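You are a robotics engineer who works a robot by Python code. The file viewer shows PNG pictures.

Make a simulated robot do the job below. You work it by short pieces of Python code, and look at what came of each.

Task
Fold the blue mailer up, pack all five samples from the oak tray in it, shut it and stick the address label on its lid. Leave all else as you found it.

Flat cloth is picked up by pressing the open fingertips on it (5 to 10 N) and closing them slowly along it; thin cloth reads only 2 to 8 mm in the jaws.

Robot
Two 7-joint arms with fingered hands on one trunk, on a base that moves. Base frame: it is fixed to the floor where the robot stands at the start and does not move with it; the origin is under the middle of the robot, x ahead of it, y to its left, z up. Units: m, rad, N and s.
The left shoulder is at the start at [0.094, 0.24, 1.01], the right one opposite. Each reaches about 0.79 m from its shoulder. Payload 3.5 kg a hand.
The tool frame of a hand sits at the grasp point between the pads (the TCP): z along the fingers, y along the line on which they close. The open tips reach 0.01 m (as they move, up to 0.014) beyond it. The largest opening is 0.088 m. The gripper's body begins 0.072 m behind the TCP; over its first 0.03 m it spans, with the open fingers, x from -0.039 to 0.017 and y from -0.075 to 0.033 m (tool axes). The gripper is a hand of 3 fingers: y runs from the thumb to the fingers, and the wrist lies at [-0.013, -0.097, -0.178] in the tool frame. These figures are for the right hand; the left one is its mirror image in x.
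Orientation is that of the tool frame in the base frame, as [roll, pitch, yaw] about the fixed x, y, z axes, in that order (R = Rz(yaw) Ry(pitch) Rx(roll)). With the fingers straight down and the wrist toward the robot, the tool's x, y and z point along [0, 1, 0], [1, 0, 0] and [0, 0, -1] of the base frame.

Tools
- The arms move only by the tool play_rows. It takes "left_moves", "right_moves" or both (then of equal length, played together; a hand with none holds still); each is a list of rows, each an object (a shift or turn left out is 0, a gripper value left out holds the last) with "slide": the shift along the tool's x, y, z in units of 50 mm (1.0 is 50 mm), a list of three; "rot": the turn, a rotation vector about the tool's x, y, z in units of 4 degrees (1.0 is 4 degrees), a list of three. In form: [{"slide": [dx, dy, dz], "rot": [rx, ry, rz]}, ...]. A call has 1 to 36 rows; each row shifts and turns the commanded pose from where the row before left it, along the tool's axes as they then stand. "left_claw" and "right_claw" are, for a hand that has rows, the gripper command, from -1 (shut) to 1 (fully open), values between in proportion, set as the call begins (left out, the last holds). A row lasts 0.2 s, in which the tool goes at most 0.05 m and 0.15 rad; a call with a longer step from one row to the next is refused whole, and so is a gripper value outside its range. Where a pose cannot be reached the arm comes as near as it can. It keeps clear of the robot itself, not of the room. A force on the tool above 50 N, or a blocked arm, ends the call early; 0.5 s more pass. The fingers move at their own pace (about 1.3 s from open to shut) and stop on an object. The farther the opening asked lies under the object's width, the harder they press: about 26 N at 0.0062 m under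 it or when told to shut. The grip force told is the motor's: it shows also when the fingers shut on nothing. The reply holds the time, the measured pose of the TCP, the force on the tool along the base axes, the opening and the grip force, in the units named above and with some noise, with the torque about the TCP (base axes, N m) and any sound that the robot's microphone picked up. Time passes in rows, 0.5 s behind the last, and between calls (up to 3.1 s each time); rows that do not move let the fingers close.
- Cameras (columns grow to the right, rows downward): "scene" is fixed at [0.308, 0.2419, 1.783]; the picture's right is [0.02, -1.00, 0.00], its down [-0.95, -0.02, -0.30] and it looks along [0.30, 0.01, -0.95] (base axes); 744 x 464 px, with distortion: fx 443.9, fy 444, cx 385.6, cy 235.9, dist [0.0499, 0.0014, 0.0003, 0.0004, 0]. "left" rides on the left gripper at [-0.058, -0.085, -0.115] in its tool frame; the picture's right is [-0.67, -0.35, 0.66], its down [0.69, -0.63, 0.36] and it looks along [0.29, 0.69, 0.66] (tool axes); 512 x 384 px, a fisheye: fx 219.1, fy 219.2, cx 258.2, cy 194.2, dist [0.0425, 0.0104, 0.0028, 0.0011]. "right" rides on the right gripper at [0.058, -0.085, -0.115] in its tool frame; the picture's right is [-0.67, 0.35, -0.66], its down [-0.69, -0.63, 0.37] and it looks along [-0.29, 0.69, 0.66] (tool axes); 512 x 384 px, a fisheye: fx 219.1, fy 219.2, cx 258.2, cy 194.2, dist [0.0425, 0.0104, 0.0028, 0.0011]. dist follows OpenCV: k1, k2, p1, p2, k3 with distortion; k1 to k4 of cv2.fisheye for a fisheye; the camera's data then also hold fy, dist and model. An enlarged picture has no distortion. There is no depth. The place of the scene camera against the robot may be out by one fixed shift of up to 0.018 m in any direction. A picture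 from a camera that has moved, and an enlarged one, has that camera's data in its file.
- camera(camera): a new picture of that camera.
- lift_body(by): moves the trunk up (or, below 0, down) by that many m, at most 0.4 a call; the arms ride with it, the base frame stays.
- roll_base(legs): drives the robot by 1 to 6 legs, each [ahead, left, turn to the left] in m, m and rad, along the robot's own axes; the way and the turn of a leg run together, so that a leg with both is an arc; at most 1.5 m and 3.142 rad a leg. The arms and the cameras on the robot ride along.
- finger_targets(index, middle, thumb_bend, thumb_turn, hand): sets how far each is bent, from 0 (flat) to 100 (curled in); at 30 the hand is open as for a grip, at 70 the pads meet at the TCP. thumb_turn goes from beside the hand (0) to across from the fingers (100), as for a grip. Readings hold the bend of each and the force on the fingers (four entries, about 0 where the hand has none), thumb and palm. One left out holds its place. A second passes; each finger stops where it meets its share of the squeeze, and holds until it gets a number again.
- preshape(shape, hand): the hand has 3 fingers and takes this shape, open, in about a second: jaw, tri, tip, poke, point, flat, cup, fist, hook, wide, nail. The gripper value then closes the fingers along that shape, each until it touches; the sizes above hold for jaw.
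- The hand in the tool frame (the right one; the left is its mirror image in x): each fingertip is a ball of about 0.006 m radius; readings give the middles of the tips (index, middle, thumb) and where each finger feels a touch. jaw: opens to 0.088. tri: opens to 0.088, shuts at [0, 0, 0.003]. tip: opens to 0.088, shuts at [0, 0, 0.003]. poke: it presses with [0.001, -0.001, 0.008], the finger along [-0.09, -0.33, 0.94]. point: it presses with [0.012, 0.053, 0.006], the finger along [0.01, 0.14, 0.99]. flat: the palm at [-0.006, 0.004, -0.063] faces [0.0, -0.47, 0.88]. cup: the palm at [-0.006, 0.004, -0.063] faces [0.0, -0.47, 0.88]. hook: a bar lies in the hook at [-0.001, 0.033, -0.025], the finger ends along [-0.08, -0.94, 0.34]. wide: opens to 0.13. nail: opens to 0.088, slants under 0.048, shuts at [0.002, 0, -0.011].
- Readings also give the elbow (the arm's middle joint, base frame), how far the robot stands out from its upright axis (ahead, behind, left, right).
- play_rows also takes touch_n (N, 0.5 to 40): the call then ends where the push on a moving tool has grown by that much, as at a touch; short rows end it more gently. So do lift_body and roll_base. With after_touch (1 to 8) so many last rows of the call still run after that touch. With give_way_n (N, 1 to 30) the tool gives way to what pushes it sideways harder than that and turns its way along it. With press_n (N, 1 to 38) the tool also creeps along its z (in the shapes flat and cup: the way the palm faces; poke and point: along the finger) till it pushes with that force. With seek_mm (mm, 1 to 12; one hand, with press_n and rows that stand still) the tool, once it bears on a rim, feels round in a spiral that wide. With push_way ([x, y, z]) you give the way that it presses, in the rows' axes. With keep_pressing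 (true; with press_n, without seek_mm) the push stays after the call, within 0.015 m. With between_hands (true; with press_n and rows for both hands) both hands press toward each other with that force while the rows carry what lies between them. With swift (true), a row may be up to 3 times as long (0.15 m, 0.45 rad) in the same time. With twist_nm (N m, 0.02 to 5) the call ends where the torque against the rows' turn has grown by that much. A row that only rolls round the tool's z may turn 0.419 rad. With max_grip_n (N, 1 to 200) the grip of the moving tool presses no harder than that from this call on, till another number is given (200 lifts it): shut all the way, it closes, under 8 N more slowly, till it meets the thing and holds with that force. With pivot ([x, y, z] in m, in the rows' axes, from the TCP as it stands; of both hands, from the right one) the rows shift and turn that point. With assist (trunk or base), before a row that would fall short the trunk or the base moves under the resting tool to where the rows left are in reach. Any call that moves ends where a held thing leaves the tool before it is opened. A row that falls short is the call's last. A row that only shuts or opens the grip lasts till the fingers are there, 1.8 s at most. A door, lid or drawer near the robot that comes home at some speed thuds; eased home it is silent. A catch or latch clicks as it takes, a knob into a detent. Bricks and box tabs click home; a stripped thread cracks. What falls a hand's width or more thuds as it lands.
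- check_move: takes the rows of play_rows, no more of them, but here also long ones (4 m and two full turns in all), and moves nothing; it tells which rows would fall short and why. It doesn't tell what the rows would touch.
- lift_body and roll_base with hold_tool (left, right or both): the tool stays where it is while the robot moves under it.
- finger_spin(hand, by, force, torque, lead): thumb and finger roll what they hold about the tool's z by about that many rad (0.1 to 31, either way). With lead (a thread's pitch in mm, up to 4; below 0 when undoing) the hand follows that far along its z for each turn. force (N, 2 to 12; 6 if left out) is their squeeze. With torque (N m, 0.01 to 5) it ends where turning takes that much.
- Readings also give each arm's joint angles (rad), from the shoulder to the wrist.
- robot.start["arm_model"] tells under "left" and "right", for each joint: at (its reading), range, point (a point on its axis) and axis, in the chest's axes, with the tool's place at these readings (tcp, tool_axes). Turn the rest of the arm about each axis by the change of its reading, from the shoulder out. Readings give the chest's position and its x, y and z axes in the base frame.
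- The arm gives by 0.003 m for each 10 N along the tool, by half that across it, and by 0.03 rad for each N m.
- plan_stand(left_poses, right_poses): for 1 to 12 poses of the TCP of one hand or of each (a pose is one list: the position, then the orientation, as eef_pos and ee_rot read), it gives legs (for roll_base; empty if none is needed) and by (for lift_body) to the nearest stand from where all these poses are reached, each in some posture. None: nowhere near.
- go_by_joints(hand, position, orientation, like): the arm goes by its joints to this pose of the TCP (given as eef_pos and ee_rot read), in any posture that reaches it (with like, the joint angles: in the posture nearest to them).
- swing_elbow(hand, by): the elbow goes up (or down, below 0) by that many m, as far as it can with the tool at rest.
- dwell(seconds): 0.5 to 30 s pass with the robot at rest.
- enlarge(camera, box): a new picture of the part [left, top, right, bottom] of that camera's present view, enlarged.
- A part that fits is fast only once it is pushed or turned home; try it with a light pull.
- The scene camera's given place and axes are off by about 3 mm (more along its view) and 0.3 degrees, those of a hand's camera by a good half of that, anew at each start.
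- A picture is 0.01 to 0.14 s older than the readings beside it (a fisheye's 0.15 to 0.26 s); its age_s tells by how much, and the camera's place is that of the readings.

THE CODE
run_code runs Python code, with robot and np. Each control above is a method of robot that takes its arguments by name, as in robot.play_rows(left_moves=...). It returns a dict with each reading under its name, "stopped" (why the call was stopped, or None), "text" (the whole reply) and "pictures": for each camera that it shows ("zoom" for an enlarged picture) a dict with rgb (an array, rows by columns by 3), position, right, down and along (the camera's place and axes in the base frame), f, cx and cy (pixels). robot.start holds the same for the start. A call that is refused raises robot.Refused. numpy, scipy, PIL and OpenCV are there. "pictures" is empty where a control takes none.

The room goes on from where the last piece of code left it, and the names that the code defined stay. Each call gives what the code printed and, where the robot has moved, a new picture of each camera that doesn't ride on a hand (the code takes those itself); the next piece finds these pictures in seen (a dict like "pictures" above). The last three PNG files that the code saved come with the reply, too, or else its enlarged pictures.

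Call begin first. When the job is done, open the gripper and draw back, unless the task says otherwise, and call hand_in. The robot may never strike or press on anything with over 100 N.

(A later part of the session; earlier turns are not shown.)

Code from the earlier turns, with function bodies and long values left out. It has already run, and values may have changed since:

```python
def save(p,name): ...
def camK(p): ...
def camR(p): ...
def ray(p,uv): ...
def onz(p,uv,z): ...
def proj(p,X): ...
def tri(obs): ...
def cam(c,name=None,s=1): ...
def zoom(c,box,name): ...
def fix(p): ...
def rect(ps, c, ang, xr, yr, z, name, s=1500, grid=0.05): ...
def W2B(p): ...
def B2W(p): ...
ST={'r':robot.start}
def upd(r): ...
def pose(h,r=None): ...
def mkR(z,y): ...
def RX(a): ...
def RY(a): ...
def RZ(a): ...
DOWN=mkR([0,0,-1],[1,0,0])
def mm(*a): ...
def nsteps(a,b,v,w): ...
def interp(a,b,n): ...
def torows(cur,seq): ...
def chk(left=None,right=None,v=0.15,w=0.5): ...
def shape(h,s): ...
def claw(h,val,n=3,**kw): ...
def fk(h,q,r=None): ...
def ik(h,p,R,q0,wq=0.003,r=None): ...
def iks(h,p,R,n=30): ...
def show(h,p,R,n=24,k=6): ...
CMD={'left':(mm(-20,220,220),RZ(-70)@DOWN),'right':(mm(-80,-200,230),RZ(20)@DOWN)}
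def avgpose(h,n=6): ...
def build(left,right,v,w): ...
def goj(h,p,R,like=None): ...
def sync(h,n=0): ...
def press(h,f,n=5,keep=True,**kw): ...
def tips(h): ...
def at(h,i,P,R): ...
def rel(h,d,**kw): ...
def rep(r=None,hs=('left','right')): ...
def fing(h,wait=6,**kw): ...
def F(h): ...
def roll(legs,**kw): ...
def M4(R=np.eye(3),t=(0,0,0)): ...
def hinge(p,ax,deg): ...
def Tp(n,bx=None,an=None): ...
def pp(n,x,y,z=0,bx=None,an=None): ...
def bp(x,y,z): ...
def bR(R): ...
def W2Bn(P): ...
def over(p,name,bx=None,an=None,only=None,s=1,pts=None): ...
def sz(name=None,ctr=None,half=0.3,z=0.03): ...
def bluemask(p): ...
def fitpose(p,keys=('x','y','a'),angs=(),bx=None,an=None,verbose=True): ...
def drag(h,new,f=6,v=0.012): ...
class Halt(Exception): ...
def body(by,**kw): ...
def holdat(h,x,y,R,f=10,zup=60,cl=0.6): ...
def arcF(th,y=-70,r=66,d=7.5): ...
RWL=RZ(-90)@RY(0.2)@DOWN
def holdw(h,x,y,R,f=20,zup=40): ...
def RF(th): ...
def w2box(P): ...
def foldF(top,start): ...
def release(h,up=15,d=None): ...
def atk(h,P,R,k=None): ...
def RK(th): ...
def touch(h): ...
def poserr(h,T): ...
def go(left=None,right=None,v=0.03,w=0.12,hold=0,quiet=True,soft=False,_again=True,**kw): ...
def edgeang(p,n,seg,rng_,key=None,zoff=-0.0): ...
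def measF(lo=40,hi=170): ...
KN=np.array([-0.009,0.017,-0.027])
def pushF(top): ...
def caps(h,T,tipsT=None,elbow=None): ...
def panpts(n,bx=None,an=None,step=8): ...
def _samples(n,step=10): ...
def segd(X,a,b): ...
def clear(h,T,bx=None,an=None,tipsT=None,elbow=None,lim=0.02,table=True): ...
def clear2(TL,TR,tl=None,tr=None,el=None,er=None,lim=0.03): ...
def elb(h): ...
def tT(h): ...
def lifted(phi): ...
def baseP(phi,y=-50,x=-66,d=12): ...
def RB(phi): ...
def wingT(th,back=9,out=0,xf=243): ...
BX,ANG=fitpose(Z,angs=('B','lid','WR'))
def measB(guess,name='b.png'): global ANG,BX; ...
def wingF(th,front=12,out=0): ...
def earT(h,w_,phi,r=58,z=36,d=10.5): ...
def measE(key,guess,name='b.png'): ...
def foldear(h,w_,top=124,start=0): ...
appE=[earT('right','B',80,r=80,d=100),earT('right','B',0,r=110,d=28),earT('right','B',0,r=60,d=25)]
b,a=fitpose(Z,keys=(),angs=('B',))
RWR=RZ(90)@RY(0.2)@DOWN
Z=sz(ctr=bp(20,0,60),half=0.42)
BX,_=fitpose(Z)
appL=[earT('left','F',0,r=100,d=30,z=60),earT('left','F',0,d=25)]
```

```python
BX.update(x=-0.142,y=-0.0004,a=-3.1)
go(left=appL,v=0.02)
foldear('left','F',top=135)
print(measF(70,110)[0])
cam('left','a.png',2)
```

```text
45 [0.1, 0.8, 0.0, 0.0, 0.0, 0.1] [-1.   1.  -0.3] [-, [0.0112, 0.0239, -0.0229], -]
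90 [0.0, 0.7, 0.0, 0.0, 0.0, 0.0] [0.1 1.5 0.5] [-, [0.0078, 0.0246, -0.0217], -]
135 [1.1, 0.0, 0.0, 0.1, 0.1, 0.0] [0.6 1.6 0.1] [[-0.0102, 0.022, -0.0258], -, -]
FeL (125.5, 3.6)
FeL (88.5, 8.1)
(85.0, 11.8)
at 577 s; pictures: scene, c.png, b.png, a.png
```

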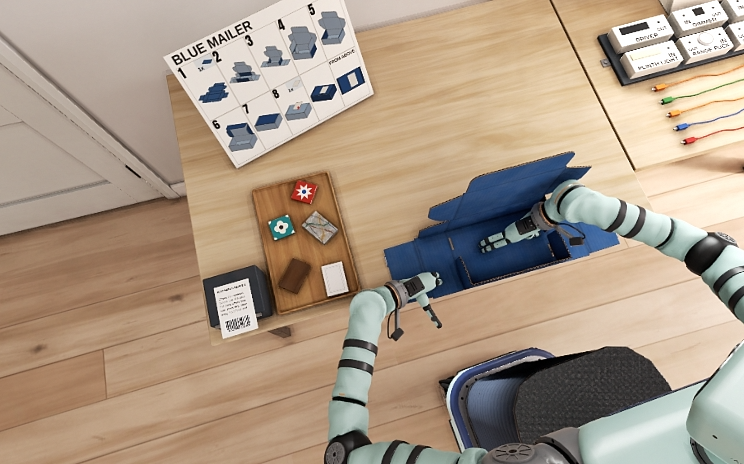

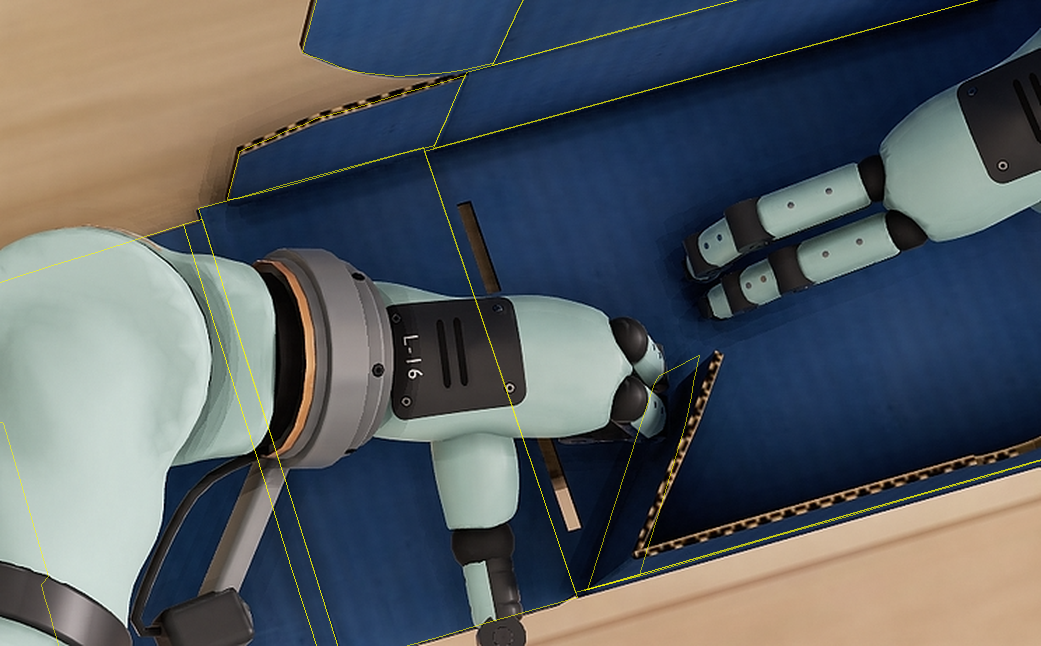

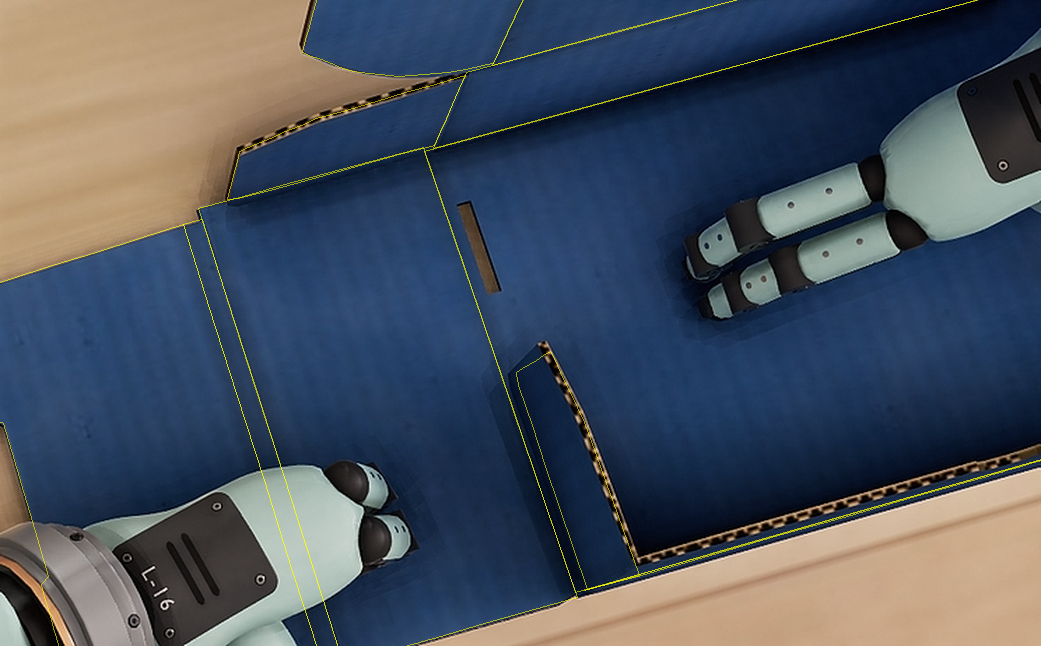

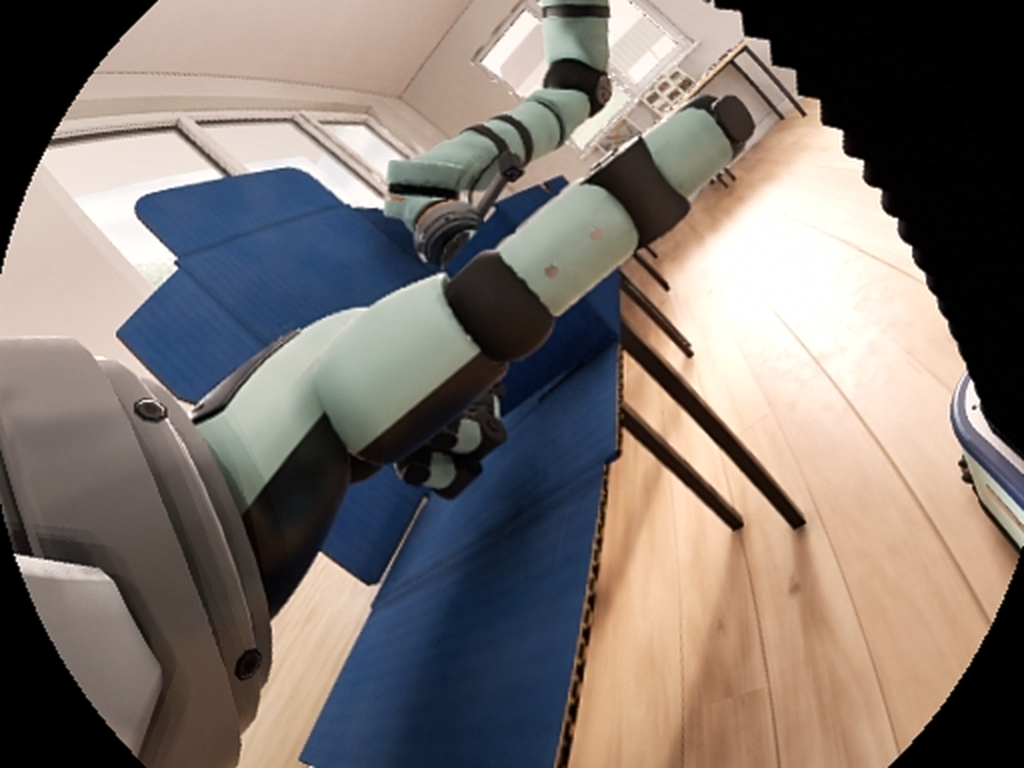

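```python
go(left=earT('left','F',76),v=0.01)
foldear('left','F',top=140,start=76)
def yawed(T,deg,h='left',k=None):
    k=KN*np.array([-1 if h=='left' else 1,1,1]); P=T[0]+T[1]@k; R=RZ(deg)@T[1]; return (P-R@k,R)
appE=[earT('left','B',80,r=80,d=100),yawed(earT('left','B',0,r=95,d=22),12),yawed(earT('left','B',0,r=60,d=20),8)]
chk(left=appE+[earT('left','B',p_) for p_ in range(0,141,28)])
print([clear('left',T,None,None,[[-0.004,0.017,-0.027],[0.009,0.017,-0.027],tT('left')[2]],lim=0.012) for T in appE])
```

```text
90 [0.1, 0.2, 0.0, 0.1, 0.0, 0.1] [ 0.3 -0.1 -0.4] 
140 [1.0, 0.0, 0.0, 0.1, 0.0, 0.1] [1.3 0.6 0.9] [[-0.012, 0.0218, -0.0261], -, -]
FeL (141.0, 5.8)
FeL (97.0, 7.3)
every row is in reach
left fingertips at the last pose, as now bent (base frame): [[0.604, 0.067, 0.769], [0.616, 0.072, 0.768], [0.515, 0.061, 0.779]]
[[], [], [(11, 'palm', 'BeL')]]
at 586 s; pictures: scene, c.png, b.png
```

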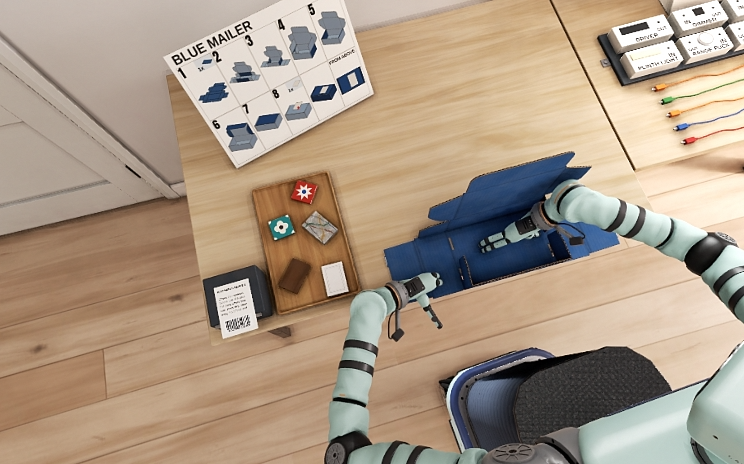

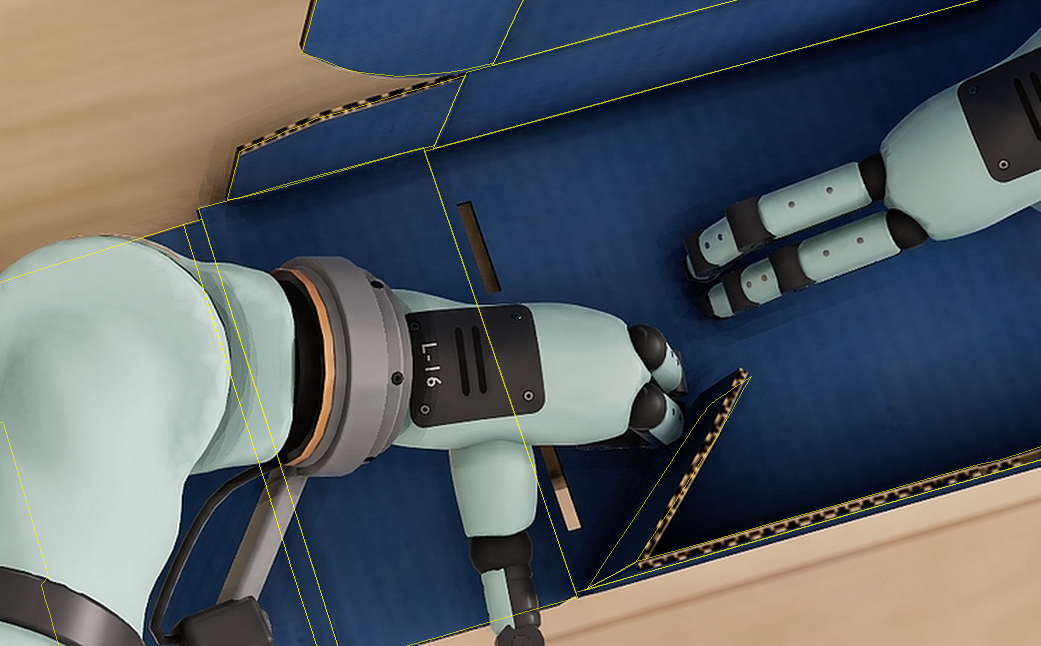

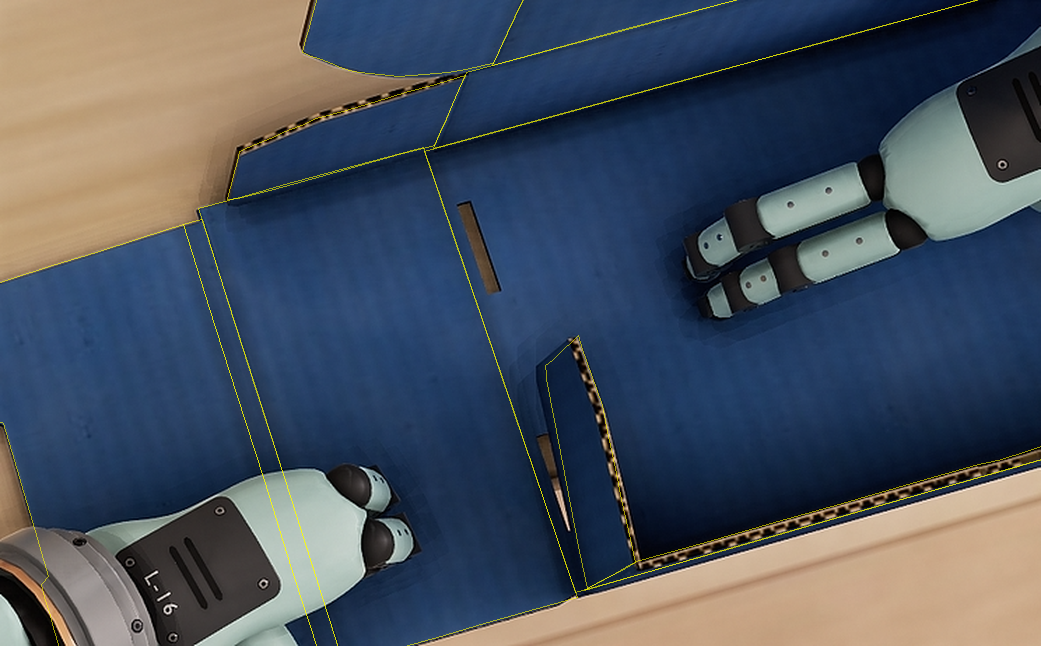

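```python
go(left=appE,v=0.02)
foldear('left','B',top=137)
Z=sz(ctr=bp(20,0,110),half=0.42); b,a=fitpose(Z,keys=(),angs=('B',)); ANG['B']=a['B']; print(measF(70,110)[0]); measE('BeL',90)
```

```text
45 [1.0, 0.0, 0.0, 0.0, 0.0, 0.1] [0.5 0.6 0.1] [[-0.0127, 0.0215, -0.0273], -, -]
90 [0.0, 1.0, 0.1, 0.0, 0.1, 0.1] [0.2 0.9 0.6] [-, [0.0081, 0.0251, -0.0237], -]
137 [0.0, 1.4, 0.0, 0.0, 0.0, 0.1] [-1.4  1.5  0.2] [-, [0.0137, 0.0232, -0.0248], -]
BeL (139.5, 5.1)
BeL (95.0, 6.8)
{'x': -142.0, 'y': -0.4, 'a': -3.1} {'F': 85.0, 'B': 89.9, 'lid': 0.0, 'WR': 3.8, 'FeR': 94.5, 'BeR': 93.5, 'FeL': 97.0, 'BeL': 95.0}
(83.5, 12.0)
BeL (95.5, 6.8)
at 600 s; pictures: scene, c.png, b.png
```

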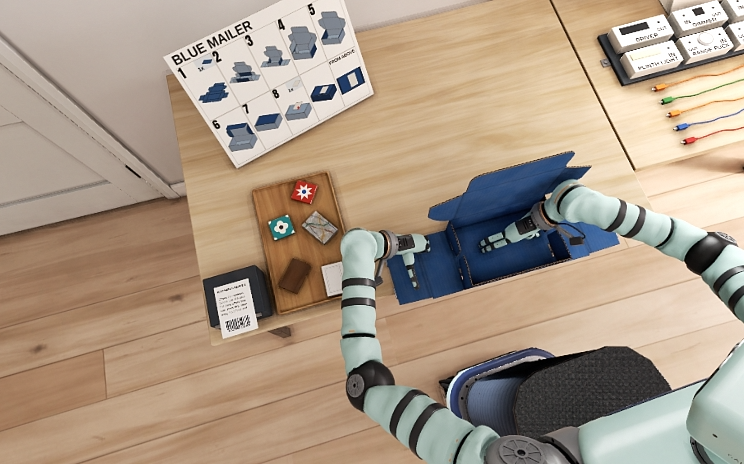

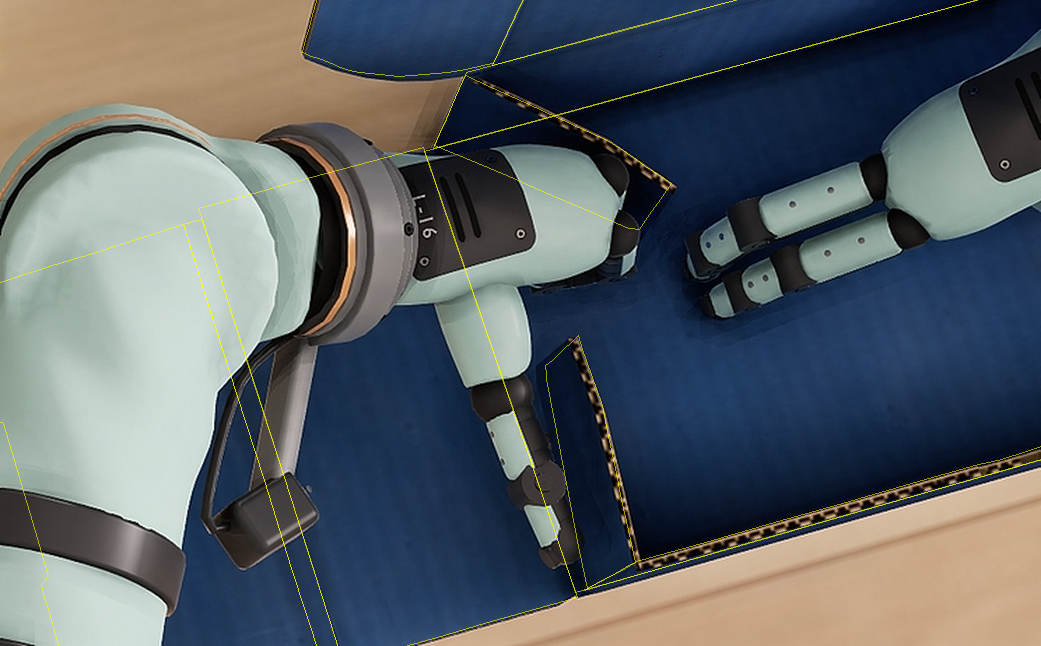

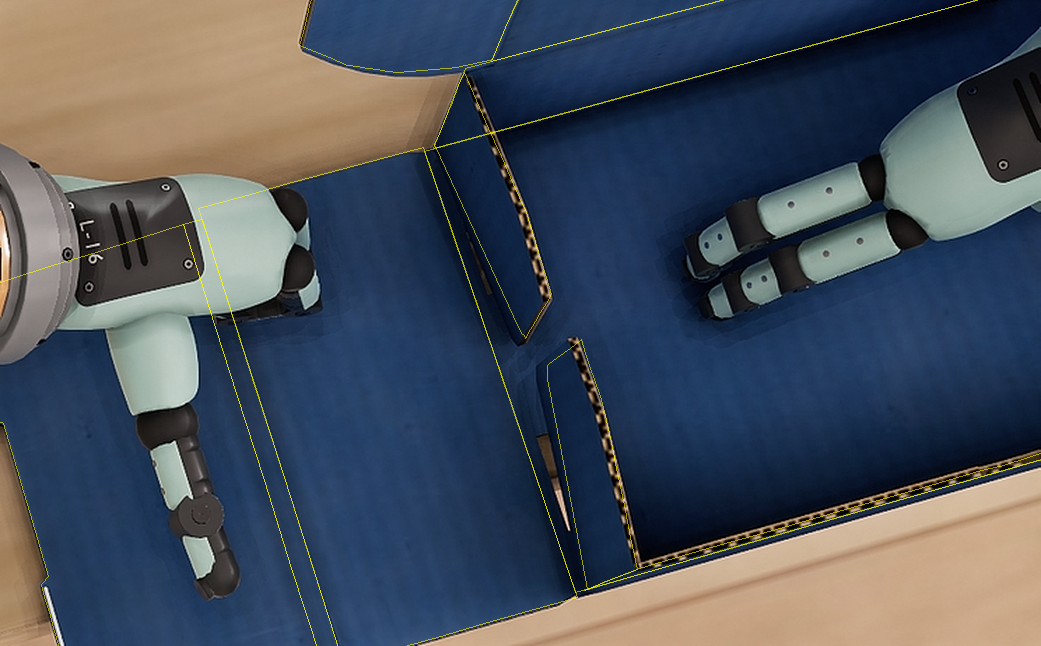

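```python
def sideT(h,S,r=62,d=11.5,x=None):
    s=1 if h=='left' else -1; t=np.radians(S)
    x=np.interp(S,[40,75],[-63,-5]) if x is None else x
    P=bp(x,s*(122+r*np.cos(t)+d*np.sin(t)),2+r*np.sin(t)-d*np.cos(t))
    R=bR(RZ(-s*np.interp(S,[0,45,80],[30,55,85]))@RY(np.interp(S,[0,20,45,80],[-72,-60,-38,-28]))@DOWN)
    k=KN.copy(); k[0]=np.interp(S,[0,45,80],[-0.009,0,-0.005])
    return atk(h,P,R,k)
def fistT(h): 
    sx=1 if h=='right' else -1
    return [[sx*0.004,0.017,-0.027],[-sx*0.009,0.017,-0.027],tT(h)[2]]
def innT(h,psi,a=56,d=11.5,x=-5,S=91):
    s=1 if h=='left' else -1; n=h[0].upper(); an=dict(ANG); an['S'+n]=S; an['M'+n]=psi/2; an['I'+n]=psi/2
    P=pp('I'+n,x,s*(206.5+a),-d,an=an)
    return atk(h,P,bR(RZ(-s*88)@RY(np.interp(S+psi,[90,150,200],[-35,-18,0]))@DOWN)),an
for S in (0,15,30,45,60,75,90):
    an=dict(ANG);an['SL']=S; print('S',S,clear('left',sideT('left',S),None,an,fistT('left'),lim=0.012))
for psi in (0,30,60,90,105):
    T,an=innT('left',psi); print('psi',psi,clear('left',T,None,an,fistT('left'),lim=0.012),clear2(T,pose('right'),fistT('left'),tT('right')),clear('right',pose('right'),None,an,tT('right'),lim=0.012,table=False)[3:])
RFp=bR(RZ(-35)@RY(-35)@DOWN)
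appF=[atk('left',bp(-60,215,50),bR(RZ(-75)@RY(-25)@DOWN)),atk('left',bp(-125,170,55),RFp),atk('left',bp(-115,80,58),RFp),atk('left',bp(-87.5,80,60),RFp)]
appS=[atk('left',bp(-120,90,58),RFp),atk('left',bp(-115,184,20),bR(RZ(-30)@RY(-55)@DOWN)),sideT('left',-14,x=-110),sideT('left',-12)]
chk(left=appF+appS+[sideT('left',S) for S in range(0,91,15)]+[innT('left',p_)[0] for p_ in (0,50,105)])
```

```text
S 0 [(-5, 'middle', 'SL'), (-1, 'index', 'SL'), (-1, 'middle', 'ML'), (-1, 'palm', 'SL'), (3, 'palm', 'ML'), (4, 'middle', 'IL'), (5, 'palm', 'IL')]
S 15 [(-4, 'index', 'SL'), (-4, 'middle', 'IL'), (-4, 'middle', 'ML'), (-4, 'palm', 'SL'), (-3, 'middle', 'SL'), (-2, 'palm', 'IL'), (-2, 'palm', 'ML'), (7, 'index', 'ML')]
S 30 [(-9, 'palm', 'IL'), (-6, 'index', 'SL'), (-6, 'palm', 'ML'), (-4, 'middle', 'IL'), (-4, 'palm', 'SL'), (-2, 'index', 'ML'), (-2, 'middle', 'ML'), (1, 'middle', 'SL')]
S 45 [(-11, 'palm', 'IL'), (-6, 'index', 'IL'), (-6, 'index', 'ML'), (-5, 'palm', 'ML'), (-4, 'index', 'SL'), (-1, 'middle', 'IL'), (1, 'palm', 'SL'), (2, 'middle', 'ML')]
S 60 [(-3, 'palm', 'IL'), (-1, 'index', 'IL'), (0, 'index', 'ML'), (0, 'index', 'SL'), (1, 'palm', 'ML'), (5, 'middle', 'IL'), (5, 'middle', 'ML'), (5, 'middle', 'SL')]
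S 75 [(3, 'index', 'SL'), (4, 'palm', 'IL'), (5, 'index', 'IL'), (5, 'index', 'ML'), (5, 'middle', 'SL'), (7, 'middle', 'ML'), (7, 'palm', 'ML'), (8, 'middle', 'IL')]
S 90 [(4, 'index', 'SL'), (4, 'middle', 'SL'), (8, 'index', 'ML'), (9, 'middle', 'ML'), (10, 'index', 'IL'), (12, 'middle', 'IL')]
psi 0 [(4, 'index', 'IL'), (4, 'middle', 'IL')] [] []
psi 30 [(4, 'index', 'IL'), (4, 'middle', 'IL')] [] []
psi 60 [(4, 'index', 'IL'), (4, 'middle', 'IL')] [] []
psi 90 [(4, 'middle', 'IL'), (5, 'index', 'IL')] [] []
psi 105 [(4, 'middle', 'IL'), (5, 'index', 'IL'), (8, 'thumb', 'IL'), (8, 'thumb', 'ML'), (11, 'thenar', 'IL'), (11, 'thenar', 'ML')] [] []
every row is in reach
left fingertips at the last pose, as now bent (base frame): [[0.577, 0.028, 0.821], [0.589, 0.034, 0.821], [0.489, 0.019, 0.838]]
at 600 s; pictures: scene
```

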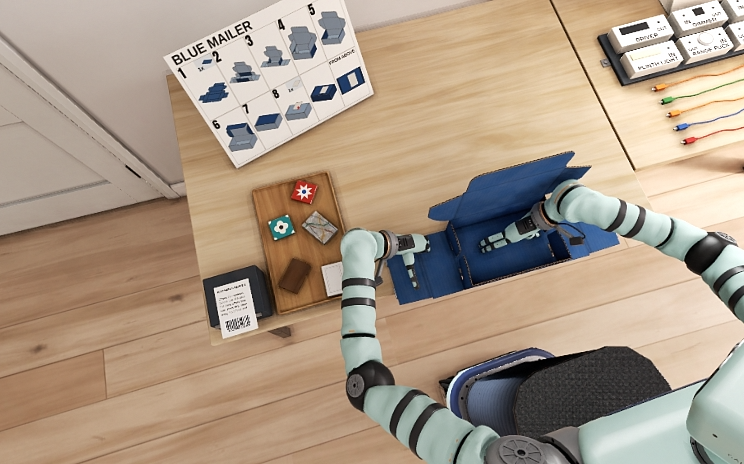

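```python
go(left=appF[:3],v=0.02); go(left=appF[3],v=0.005,hold=1,touch_n=3); print(ST['r']['left_finger forces'],measF(70,110)[0])
go(left=appS[0],v=0.01); print(measF(70,110)[0])
go(left=appS[1:3],v=0.02); go(left=appS[3],v=0.005,touch_n=3); rep(hs=('left',))
for S in (0,12,25,40,55,70,80,88):
    r=go(left=sideT('left',S),v=0.007,w=0.06,hold=1); print(S,r['left_finger forces'],np.round(F('left'),1),touch('left'))
    if np.linalg.norm(F('left'))>7: break
    if S==55: sz('c.png',ctr=bp(0,100,60),half=0.25)
ANG['SL']=S; Z=sz(ctr=bp(0,100,60),half=0.25); over(Z,'b.png',s=1.4)
cam('right','a.png',2)
```

```text
[0.1, 0.2, 0.0, 0.1, 0.0, 0.1] (89.5, 12.7)
(89.0, 12.8)
t 611.3 
 l p=[-183.   166.4  -48.2] z=[ 0.8  -0.52 -0.31] y=[ 0.26 -0.17  0.95] F=[ 0.2  0.2 -0.2] w=0.0749 gf=0.1 ff=[0.0, 0.0, 0.0, 0.0, 0.0, 0.0]
0 [0.1, 1.3, 0.0, 0.0, 0.1, 0.0] [-1.2 -0.7 -0.4] [-, [0.01, 0.0315, -0.0534], -]
12 [0.0, 1.7, 0.0, 0.1, 0.0, 0.1] [ 0.4  2.  -1.5] [-, [0.0041, 0.03, -0.0526], -]
25 [0.1, 2.6, 0.1, 0.0, 0.0, 0.1] [-1.2  1.2 -1.3] [-, [0.0095, 0.0333, -0.0609], -]
40 [1.8, 0.0, 0.0, 0.0, 0.0, 0.0] [ 0.3  1.1 -1.5] [[-0.0098, 0.0284, -0.0523], -, -]
55 [1.3, 0.0, 0.0, 0.0, 0.0, 0.0] [-1.1  0.9  0.3] [[-0.0125, 0.0307, -0.0659], -, -]
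70 [1.7, 0.0, 0.0, 0.1, 0.0, 0.1] [-0.3  1.7 -0.5] [[-0.0096, 0.0268, -0.043], -, -]
80 [0.7, 0.9, 0.1, 0.1, 0.0, 0.0] [0.5 2.  0.6] [[-0.0079, 0.0245, -0.0279], [0.008, 0.025, -0.025], -]
88 [0.5, 1.2, 0.0, 0.0, 0.1, 0.1] [ 0.5  1.3 -1.3] [[-0.0081, 0.0243, -0.0263], [0.0078, 0.0239, -0.0231], -]
at 621 s; pictures: scene, c.png, b.png, a.png
```

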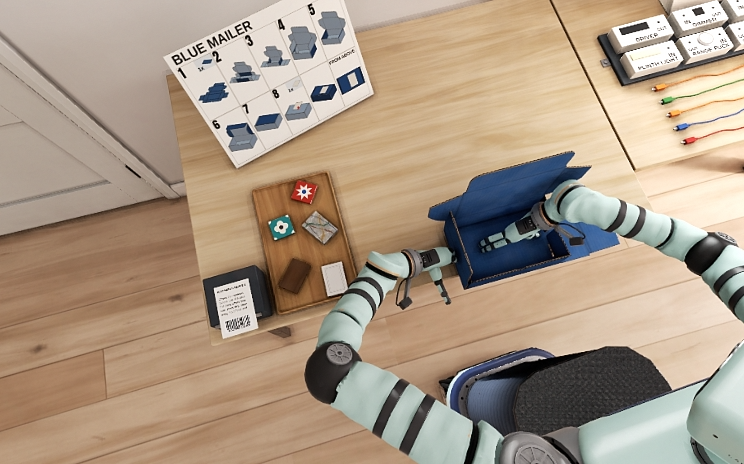

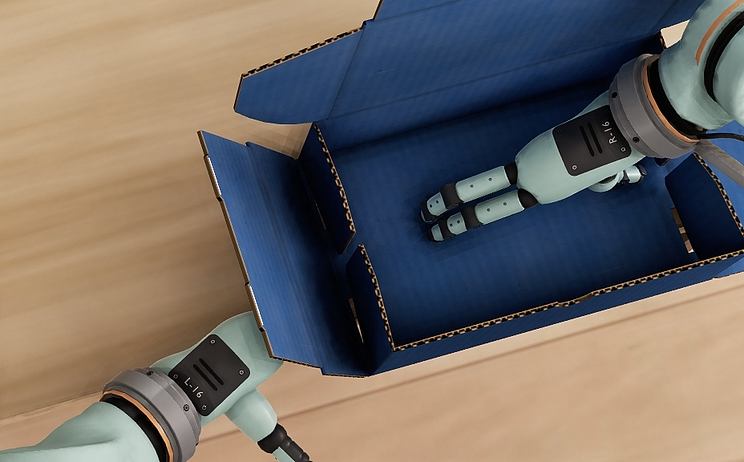

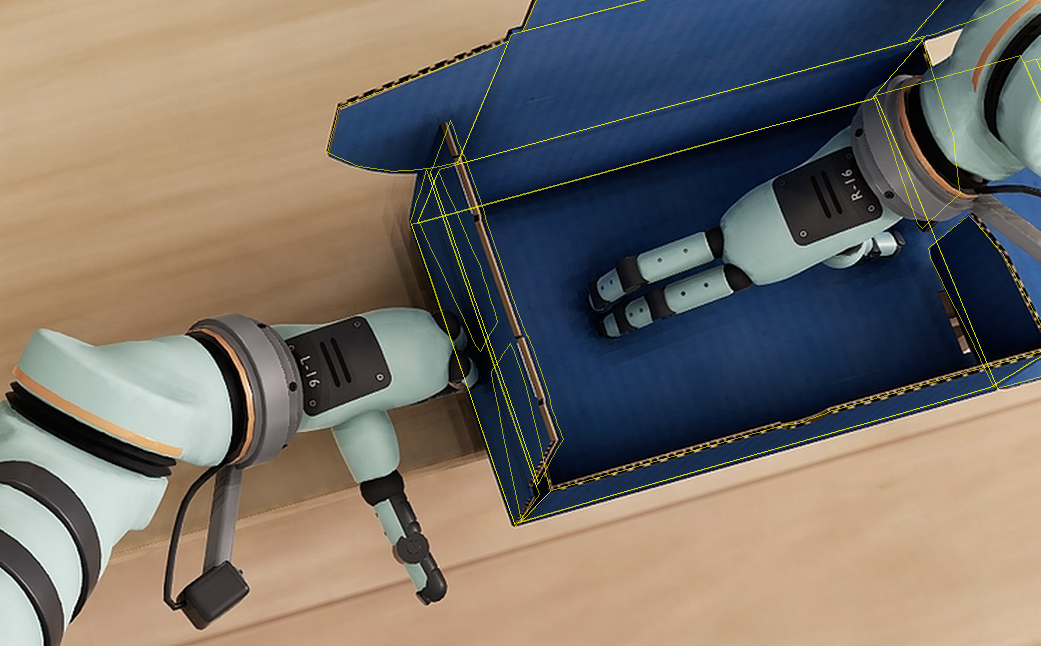

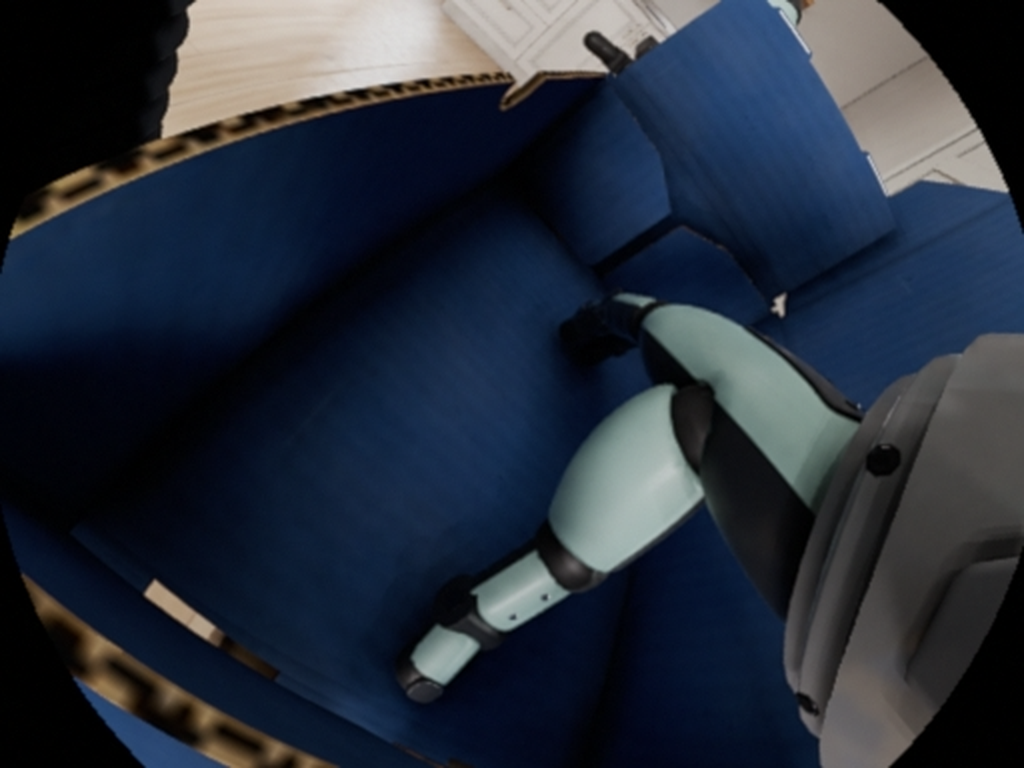

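```python
go(left=[sideT('left',S,x=-5) for S in (75,62,52)],v=0.008,w=0.08,quiet=False)
go(left=[sideT('left',52,x=-5,d=25),innT('left',0,S=50,d=22)[0]],v=0.012)
for S,psi in ((62,0),(76,2),(90,5),(91,20),(91,40),(91,60),(91,80),(91,95),(91,108)):
    r=go(left=innT('left',psi,S=S)[0],v=0.008,w=0.06,hold=1); print(S,psi,r['left_finger forces'],np.round(F('left'),1),touch('left'))
    if np.linalg.norm(F('left'))>8: break
    if psi==40: sz('c.png',ctr=bp(0,100,60),half=0.25)
ANG.update(SL=91,ML=psi/2,IL=psi/2); Z=sz(ctr=bp(0,100,60),half=0.25); over(Z,'b.png',s=1.4)
p=cam('right'); over(p,'a.png',s=2,only=['SL','ML','IL'])
```

```text
t 622.7 
 l p=[-137.2  167.    11.3] z=[ 0.26 -0.53 -0.81] y=[ 0.35 -0.72  0.59] F=[-0.5  1.3  0.4] w=0.0749 gf=0.7 ff=[0.3, 0.0, 0.0, 0.0, 0.0, 0.1]
  left_touch: [[-0.0118, 0.0309, -0.0661], -, -]
62 0 [0.0, 0.3, 0.0, 0.0, 0.0, 0.1] [ 0.3 -0.4  0.6] 
76 2 [0.0, 0.5, 0.1, 0.0, 0.0, 0.0] [ 0.4  1.3 -0.7] [-, [0.0077, 0.025, -0.0236], -]
90 5 [0.0, 0.5, 0.0, 0.0, 0.0, 0.1] [-0.1  0.1 -0.9] [-, [0.0081, 0.0241, -0.0221], -]
91 20 [0.0, 0.9, 0.0, 0.1, 0.0, 0.0] [-0.2  1.6 -0.7] [-, [0.0085, 0.0231, -0.0205], -]
91 40 [0.0, 1.7, 0.1, 0.0, 0.0, 0.1] [1.7 1.5 1.8] [-, [0.0076, 0.0211, -0.0205], -]
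91 60 [0.0, 2.1, 0.0, 0.1, 0.1, 0.1] [0.1 0.9 0.7] [-, [0.0076, 0.0191, -0.0199], -]
91 80 [0.0, 1.9, 0.0, 0.0, 0.0, 0.0] [0.5 0.2 0.6] [-, [0.0077, 0.0175, -0.021], -]
91 95 [0.1, 1.6, 0.1, 0.0, 0.0, 0.0] [-0.5  0.1  1.8] [-, [0.0079, 0.016, -0.0202], -]
91 108 [0.0, 1.5, 0.0, 0.0, 0.0, 0.0] [0.2 1.4 1.9] [-, [0.0085, 0.015, -0.0203], -]
at 635 s; pictures: scene, c.png, b.png, a.png
```

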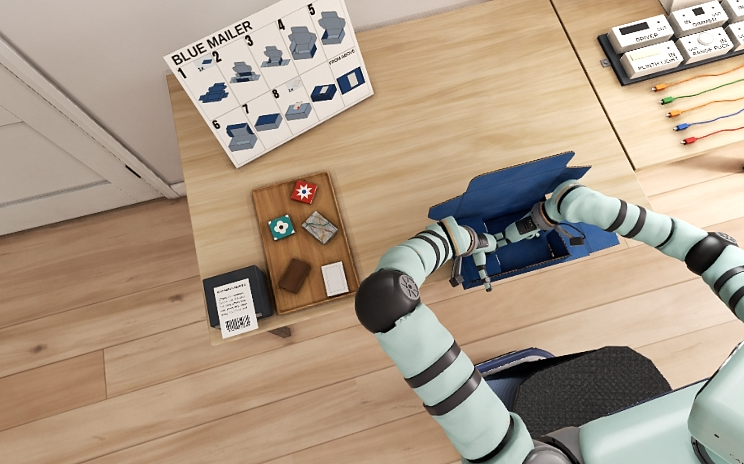

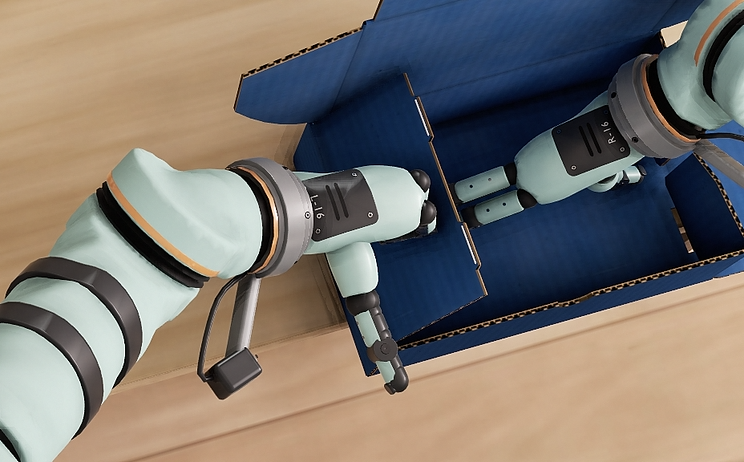

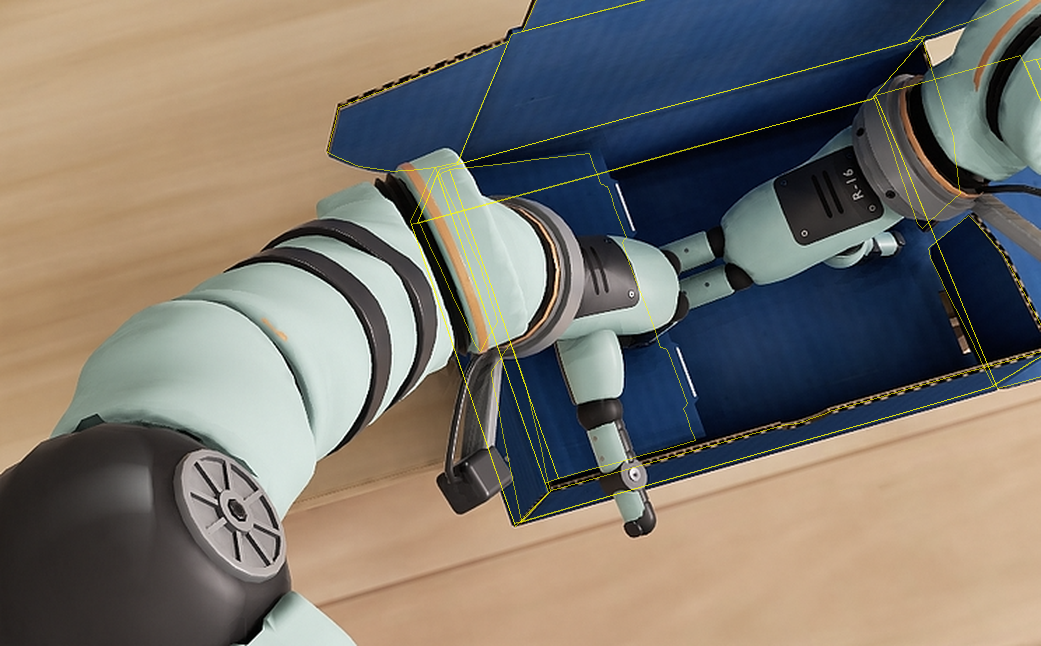

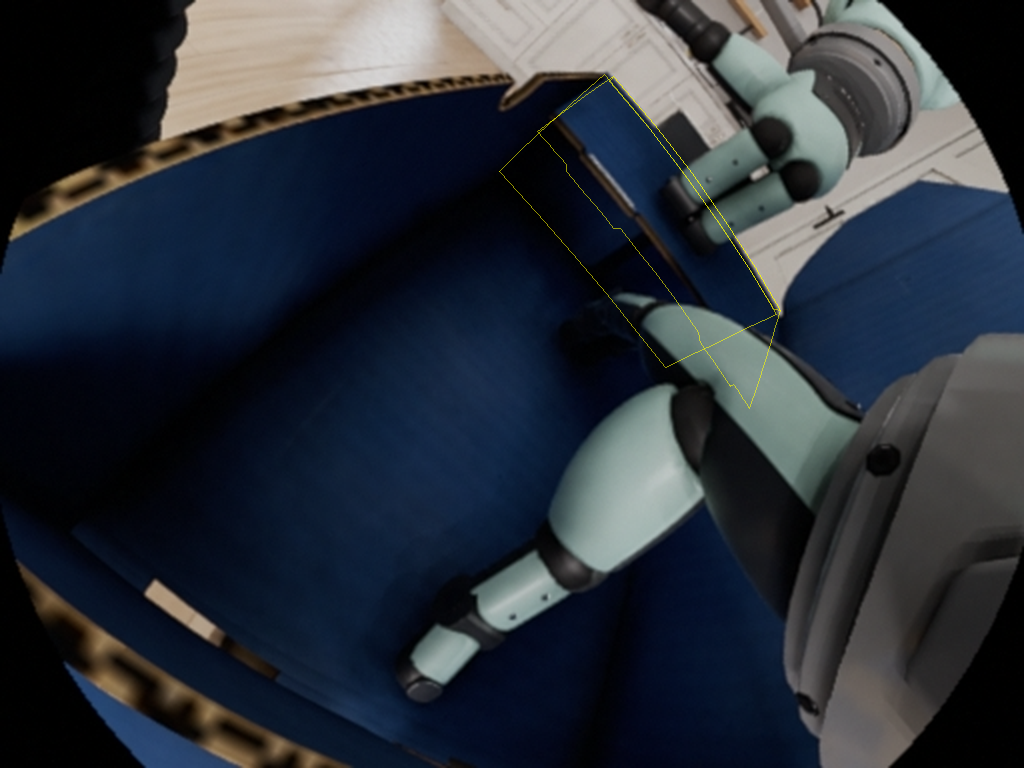

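```python
def innT(h,psi,a=56,d=9,x=-5,S=91):
    s=1 if h=='left' else -1; n=h[0].upper(); an=dict(ANG); an['S'+n]=S; an['M'+n]=psi/2; an['I'+n]=psi/2
    P=pp('I'+n,x,s*(206.5+a),-d,an=an)
    return atk(h,P,bR(RZ(-s*88)@RY(np.interp(S+psi,[90,150,200,220],[-35,-18,0,10]))@DOWN)),an
for psi in (115,125):
    T,an=innT('left',psi); print(clear('left',T,None,an,fistT('left'),lim=0.012),clear2(T,pose('right'),fistT('left'),tT('right')))
    r=go(left=T,v=0.005,w=0.05,hold=1); print(psi,r['left_finger forces'],np.round(F('left'),1),touch('left'))
    if np.linalg.norm(F('left'))>6: break
ANG.update(SL=91,ML=psi/2,IL=psi/2); p=cam('right'); over(p,'c.png',s=2,only=['SL','ML','IL'])
for S,psi in ((91,105),(88,90),(78,80),(68,72),(60,62),(55,50)):
    r=go(left=innT('left',psi,S=S)[0],v=0.008,w=0.06,hold=1); print(S,psi,r['left_finger forces'][:2])
    if max(r['left_finger forces'])<0.15: break
go(left=(CMD['left'][0]+mm(0,40,35),None),v=0.015)
ANG.update(SL=65,ML=40,IL=40);Z=sz(ctr=bp(0,100,60),half=0.25); over(Z,'b.png',s=1.4)
p=cam('right'); over(p,'a.png',s=2,only=['SL','ML','IL'])
```

```text
[(1, 'thumb', 'IL'), (1, 'thumb', 'ML'), (2, 'index', 'IL'), (2, 'middle', 'IL'), (3, 'thenar', 'IL'), (3, 'thenar', 'ML'), (5, 'thumb', 'SL'), (7, 'thenar', 'SL')] []
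115 [0.1, 1.7, 0.0, 0.0, 0.0, 0.0] [-0.3 -0.1  0.9] [-, [0.0077, 0.0143, -0.0216], -]
[(-3, 'thumb', 'IL'), (-3, 'thumb', 'ML'), (-2, 'thenar', 'IL'), (-2, 'thenar', 'ML'), (0, 'thumb', 'SL'), (2, 'middle', 'IL'), (3, 'index', 'IL'), (3, 'thenar', 'SL')] [(30, 'middle', 'index')]
125 [0.0, 3.3, 0.0, 0.0, 0.0, 0.0] [ 0.3 -1.2  3.1] [-, [0.0084, -0.0076, -0.0292], -]
91 105 [0.0, 0.7]
88 90 [0.1, 0.5]
78 80 [0.1, 0.3]
68 72 [0.1, 0.1]
at 643 s; pictures: scene, c.png, b.png, a.png
```

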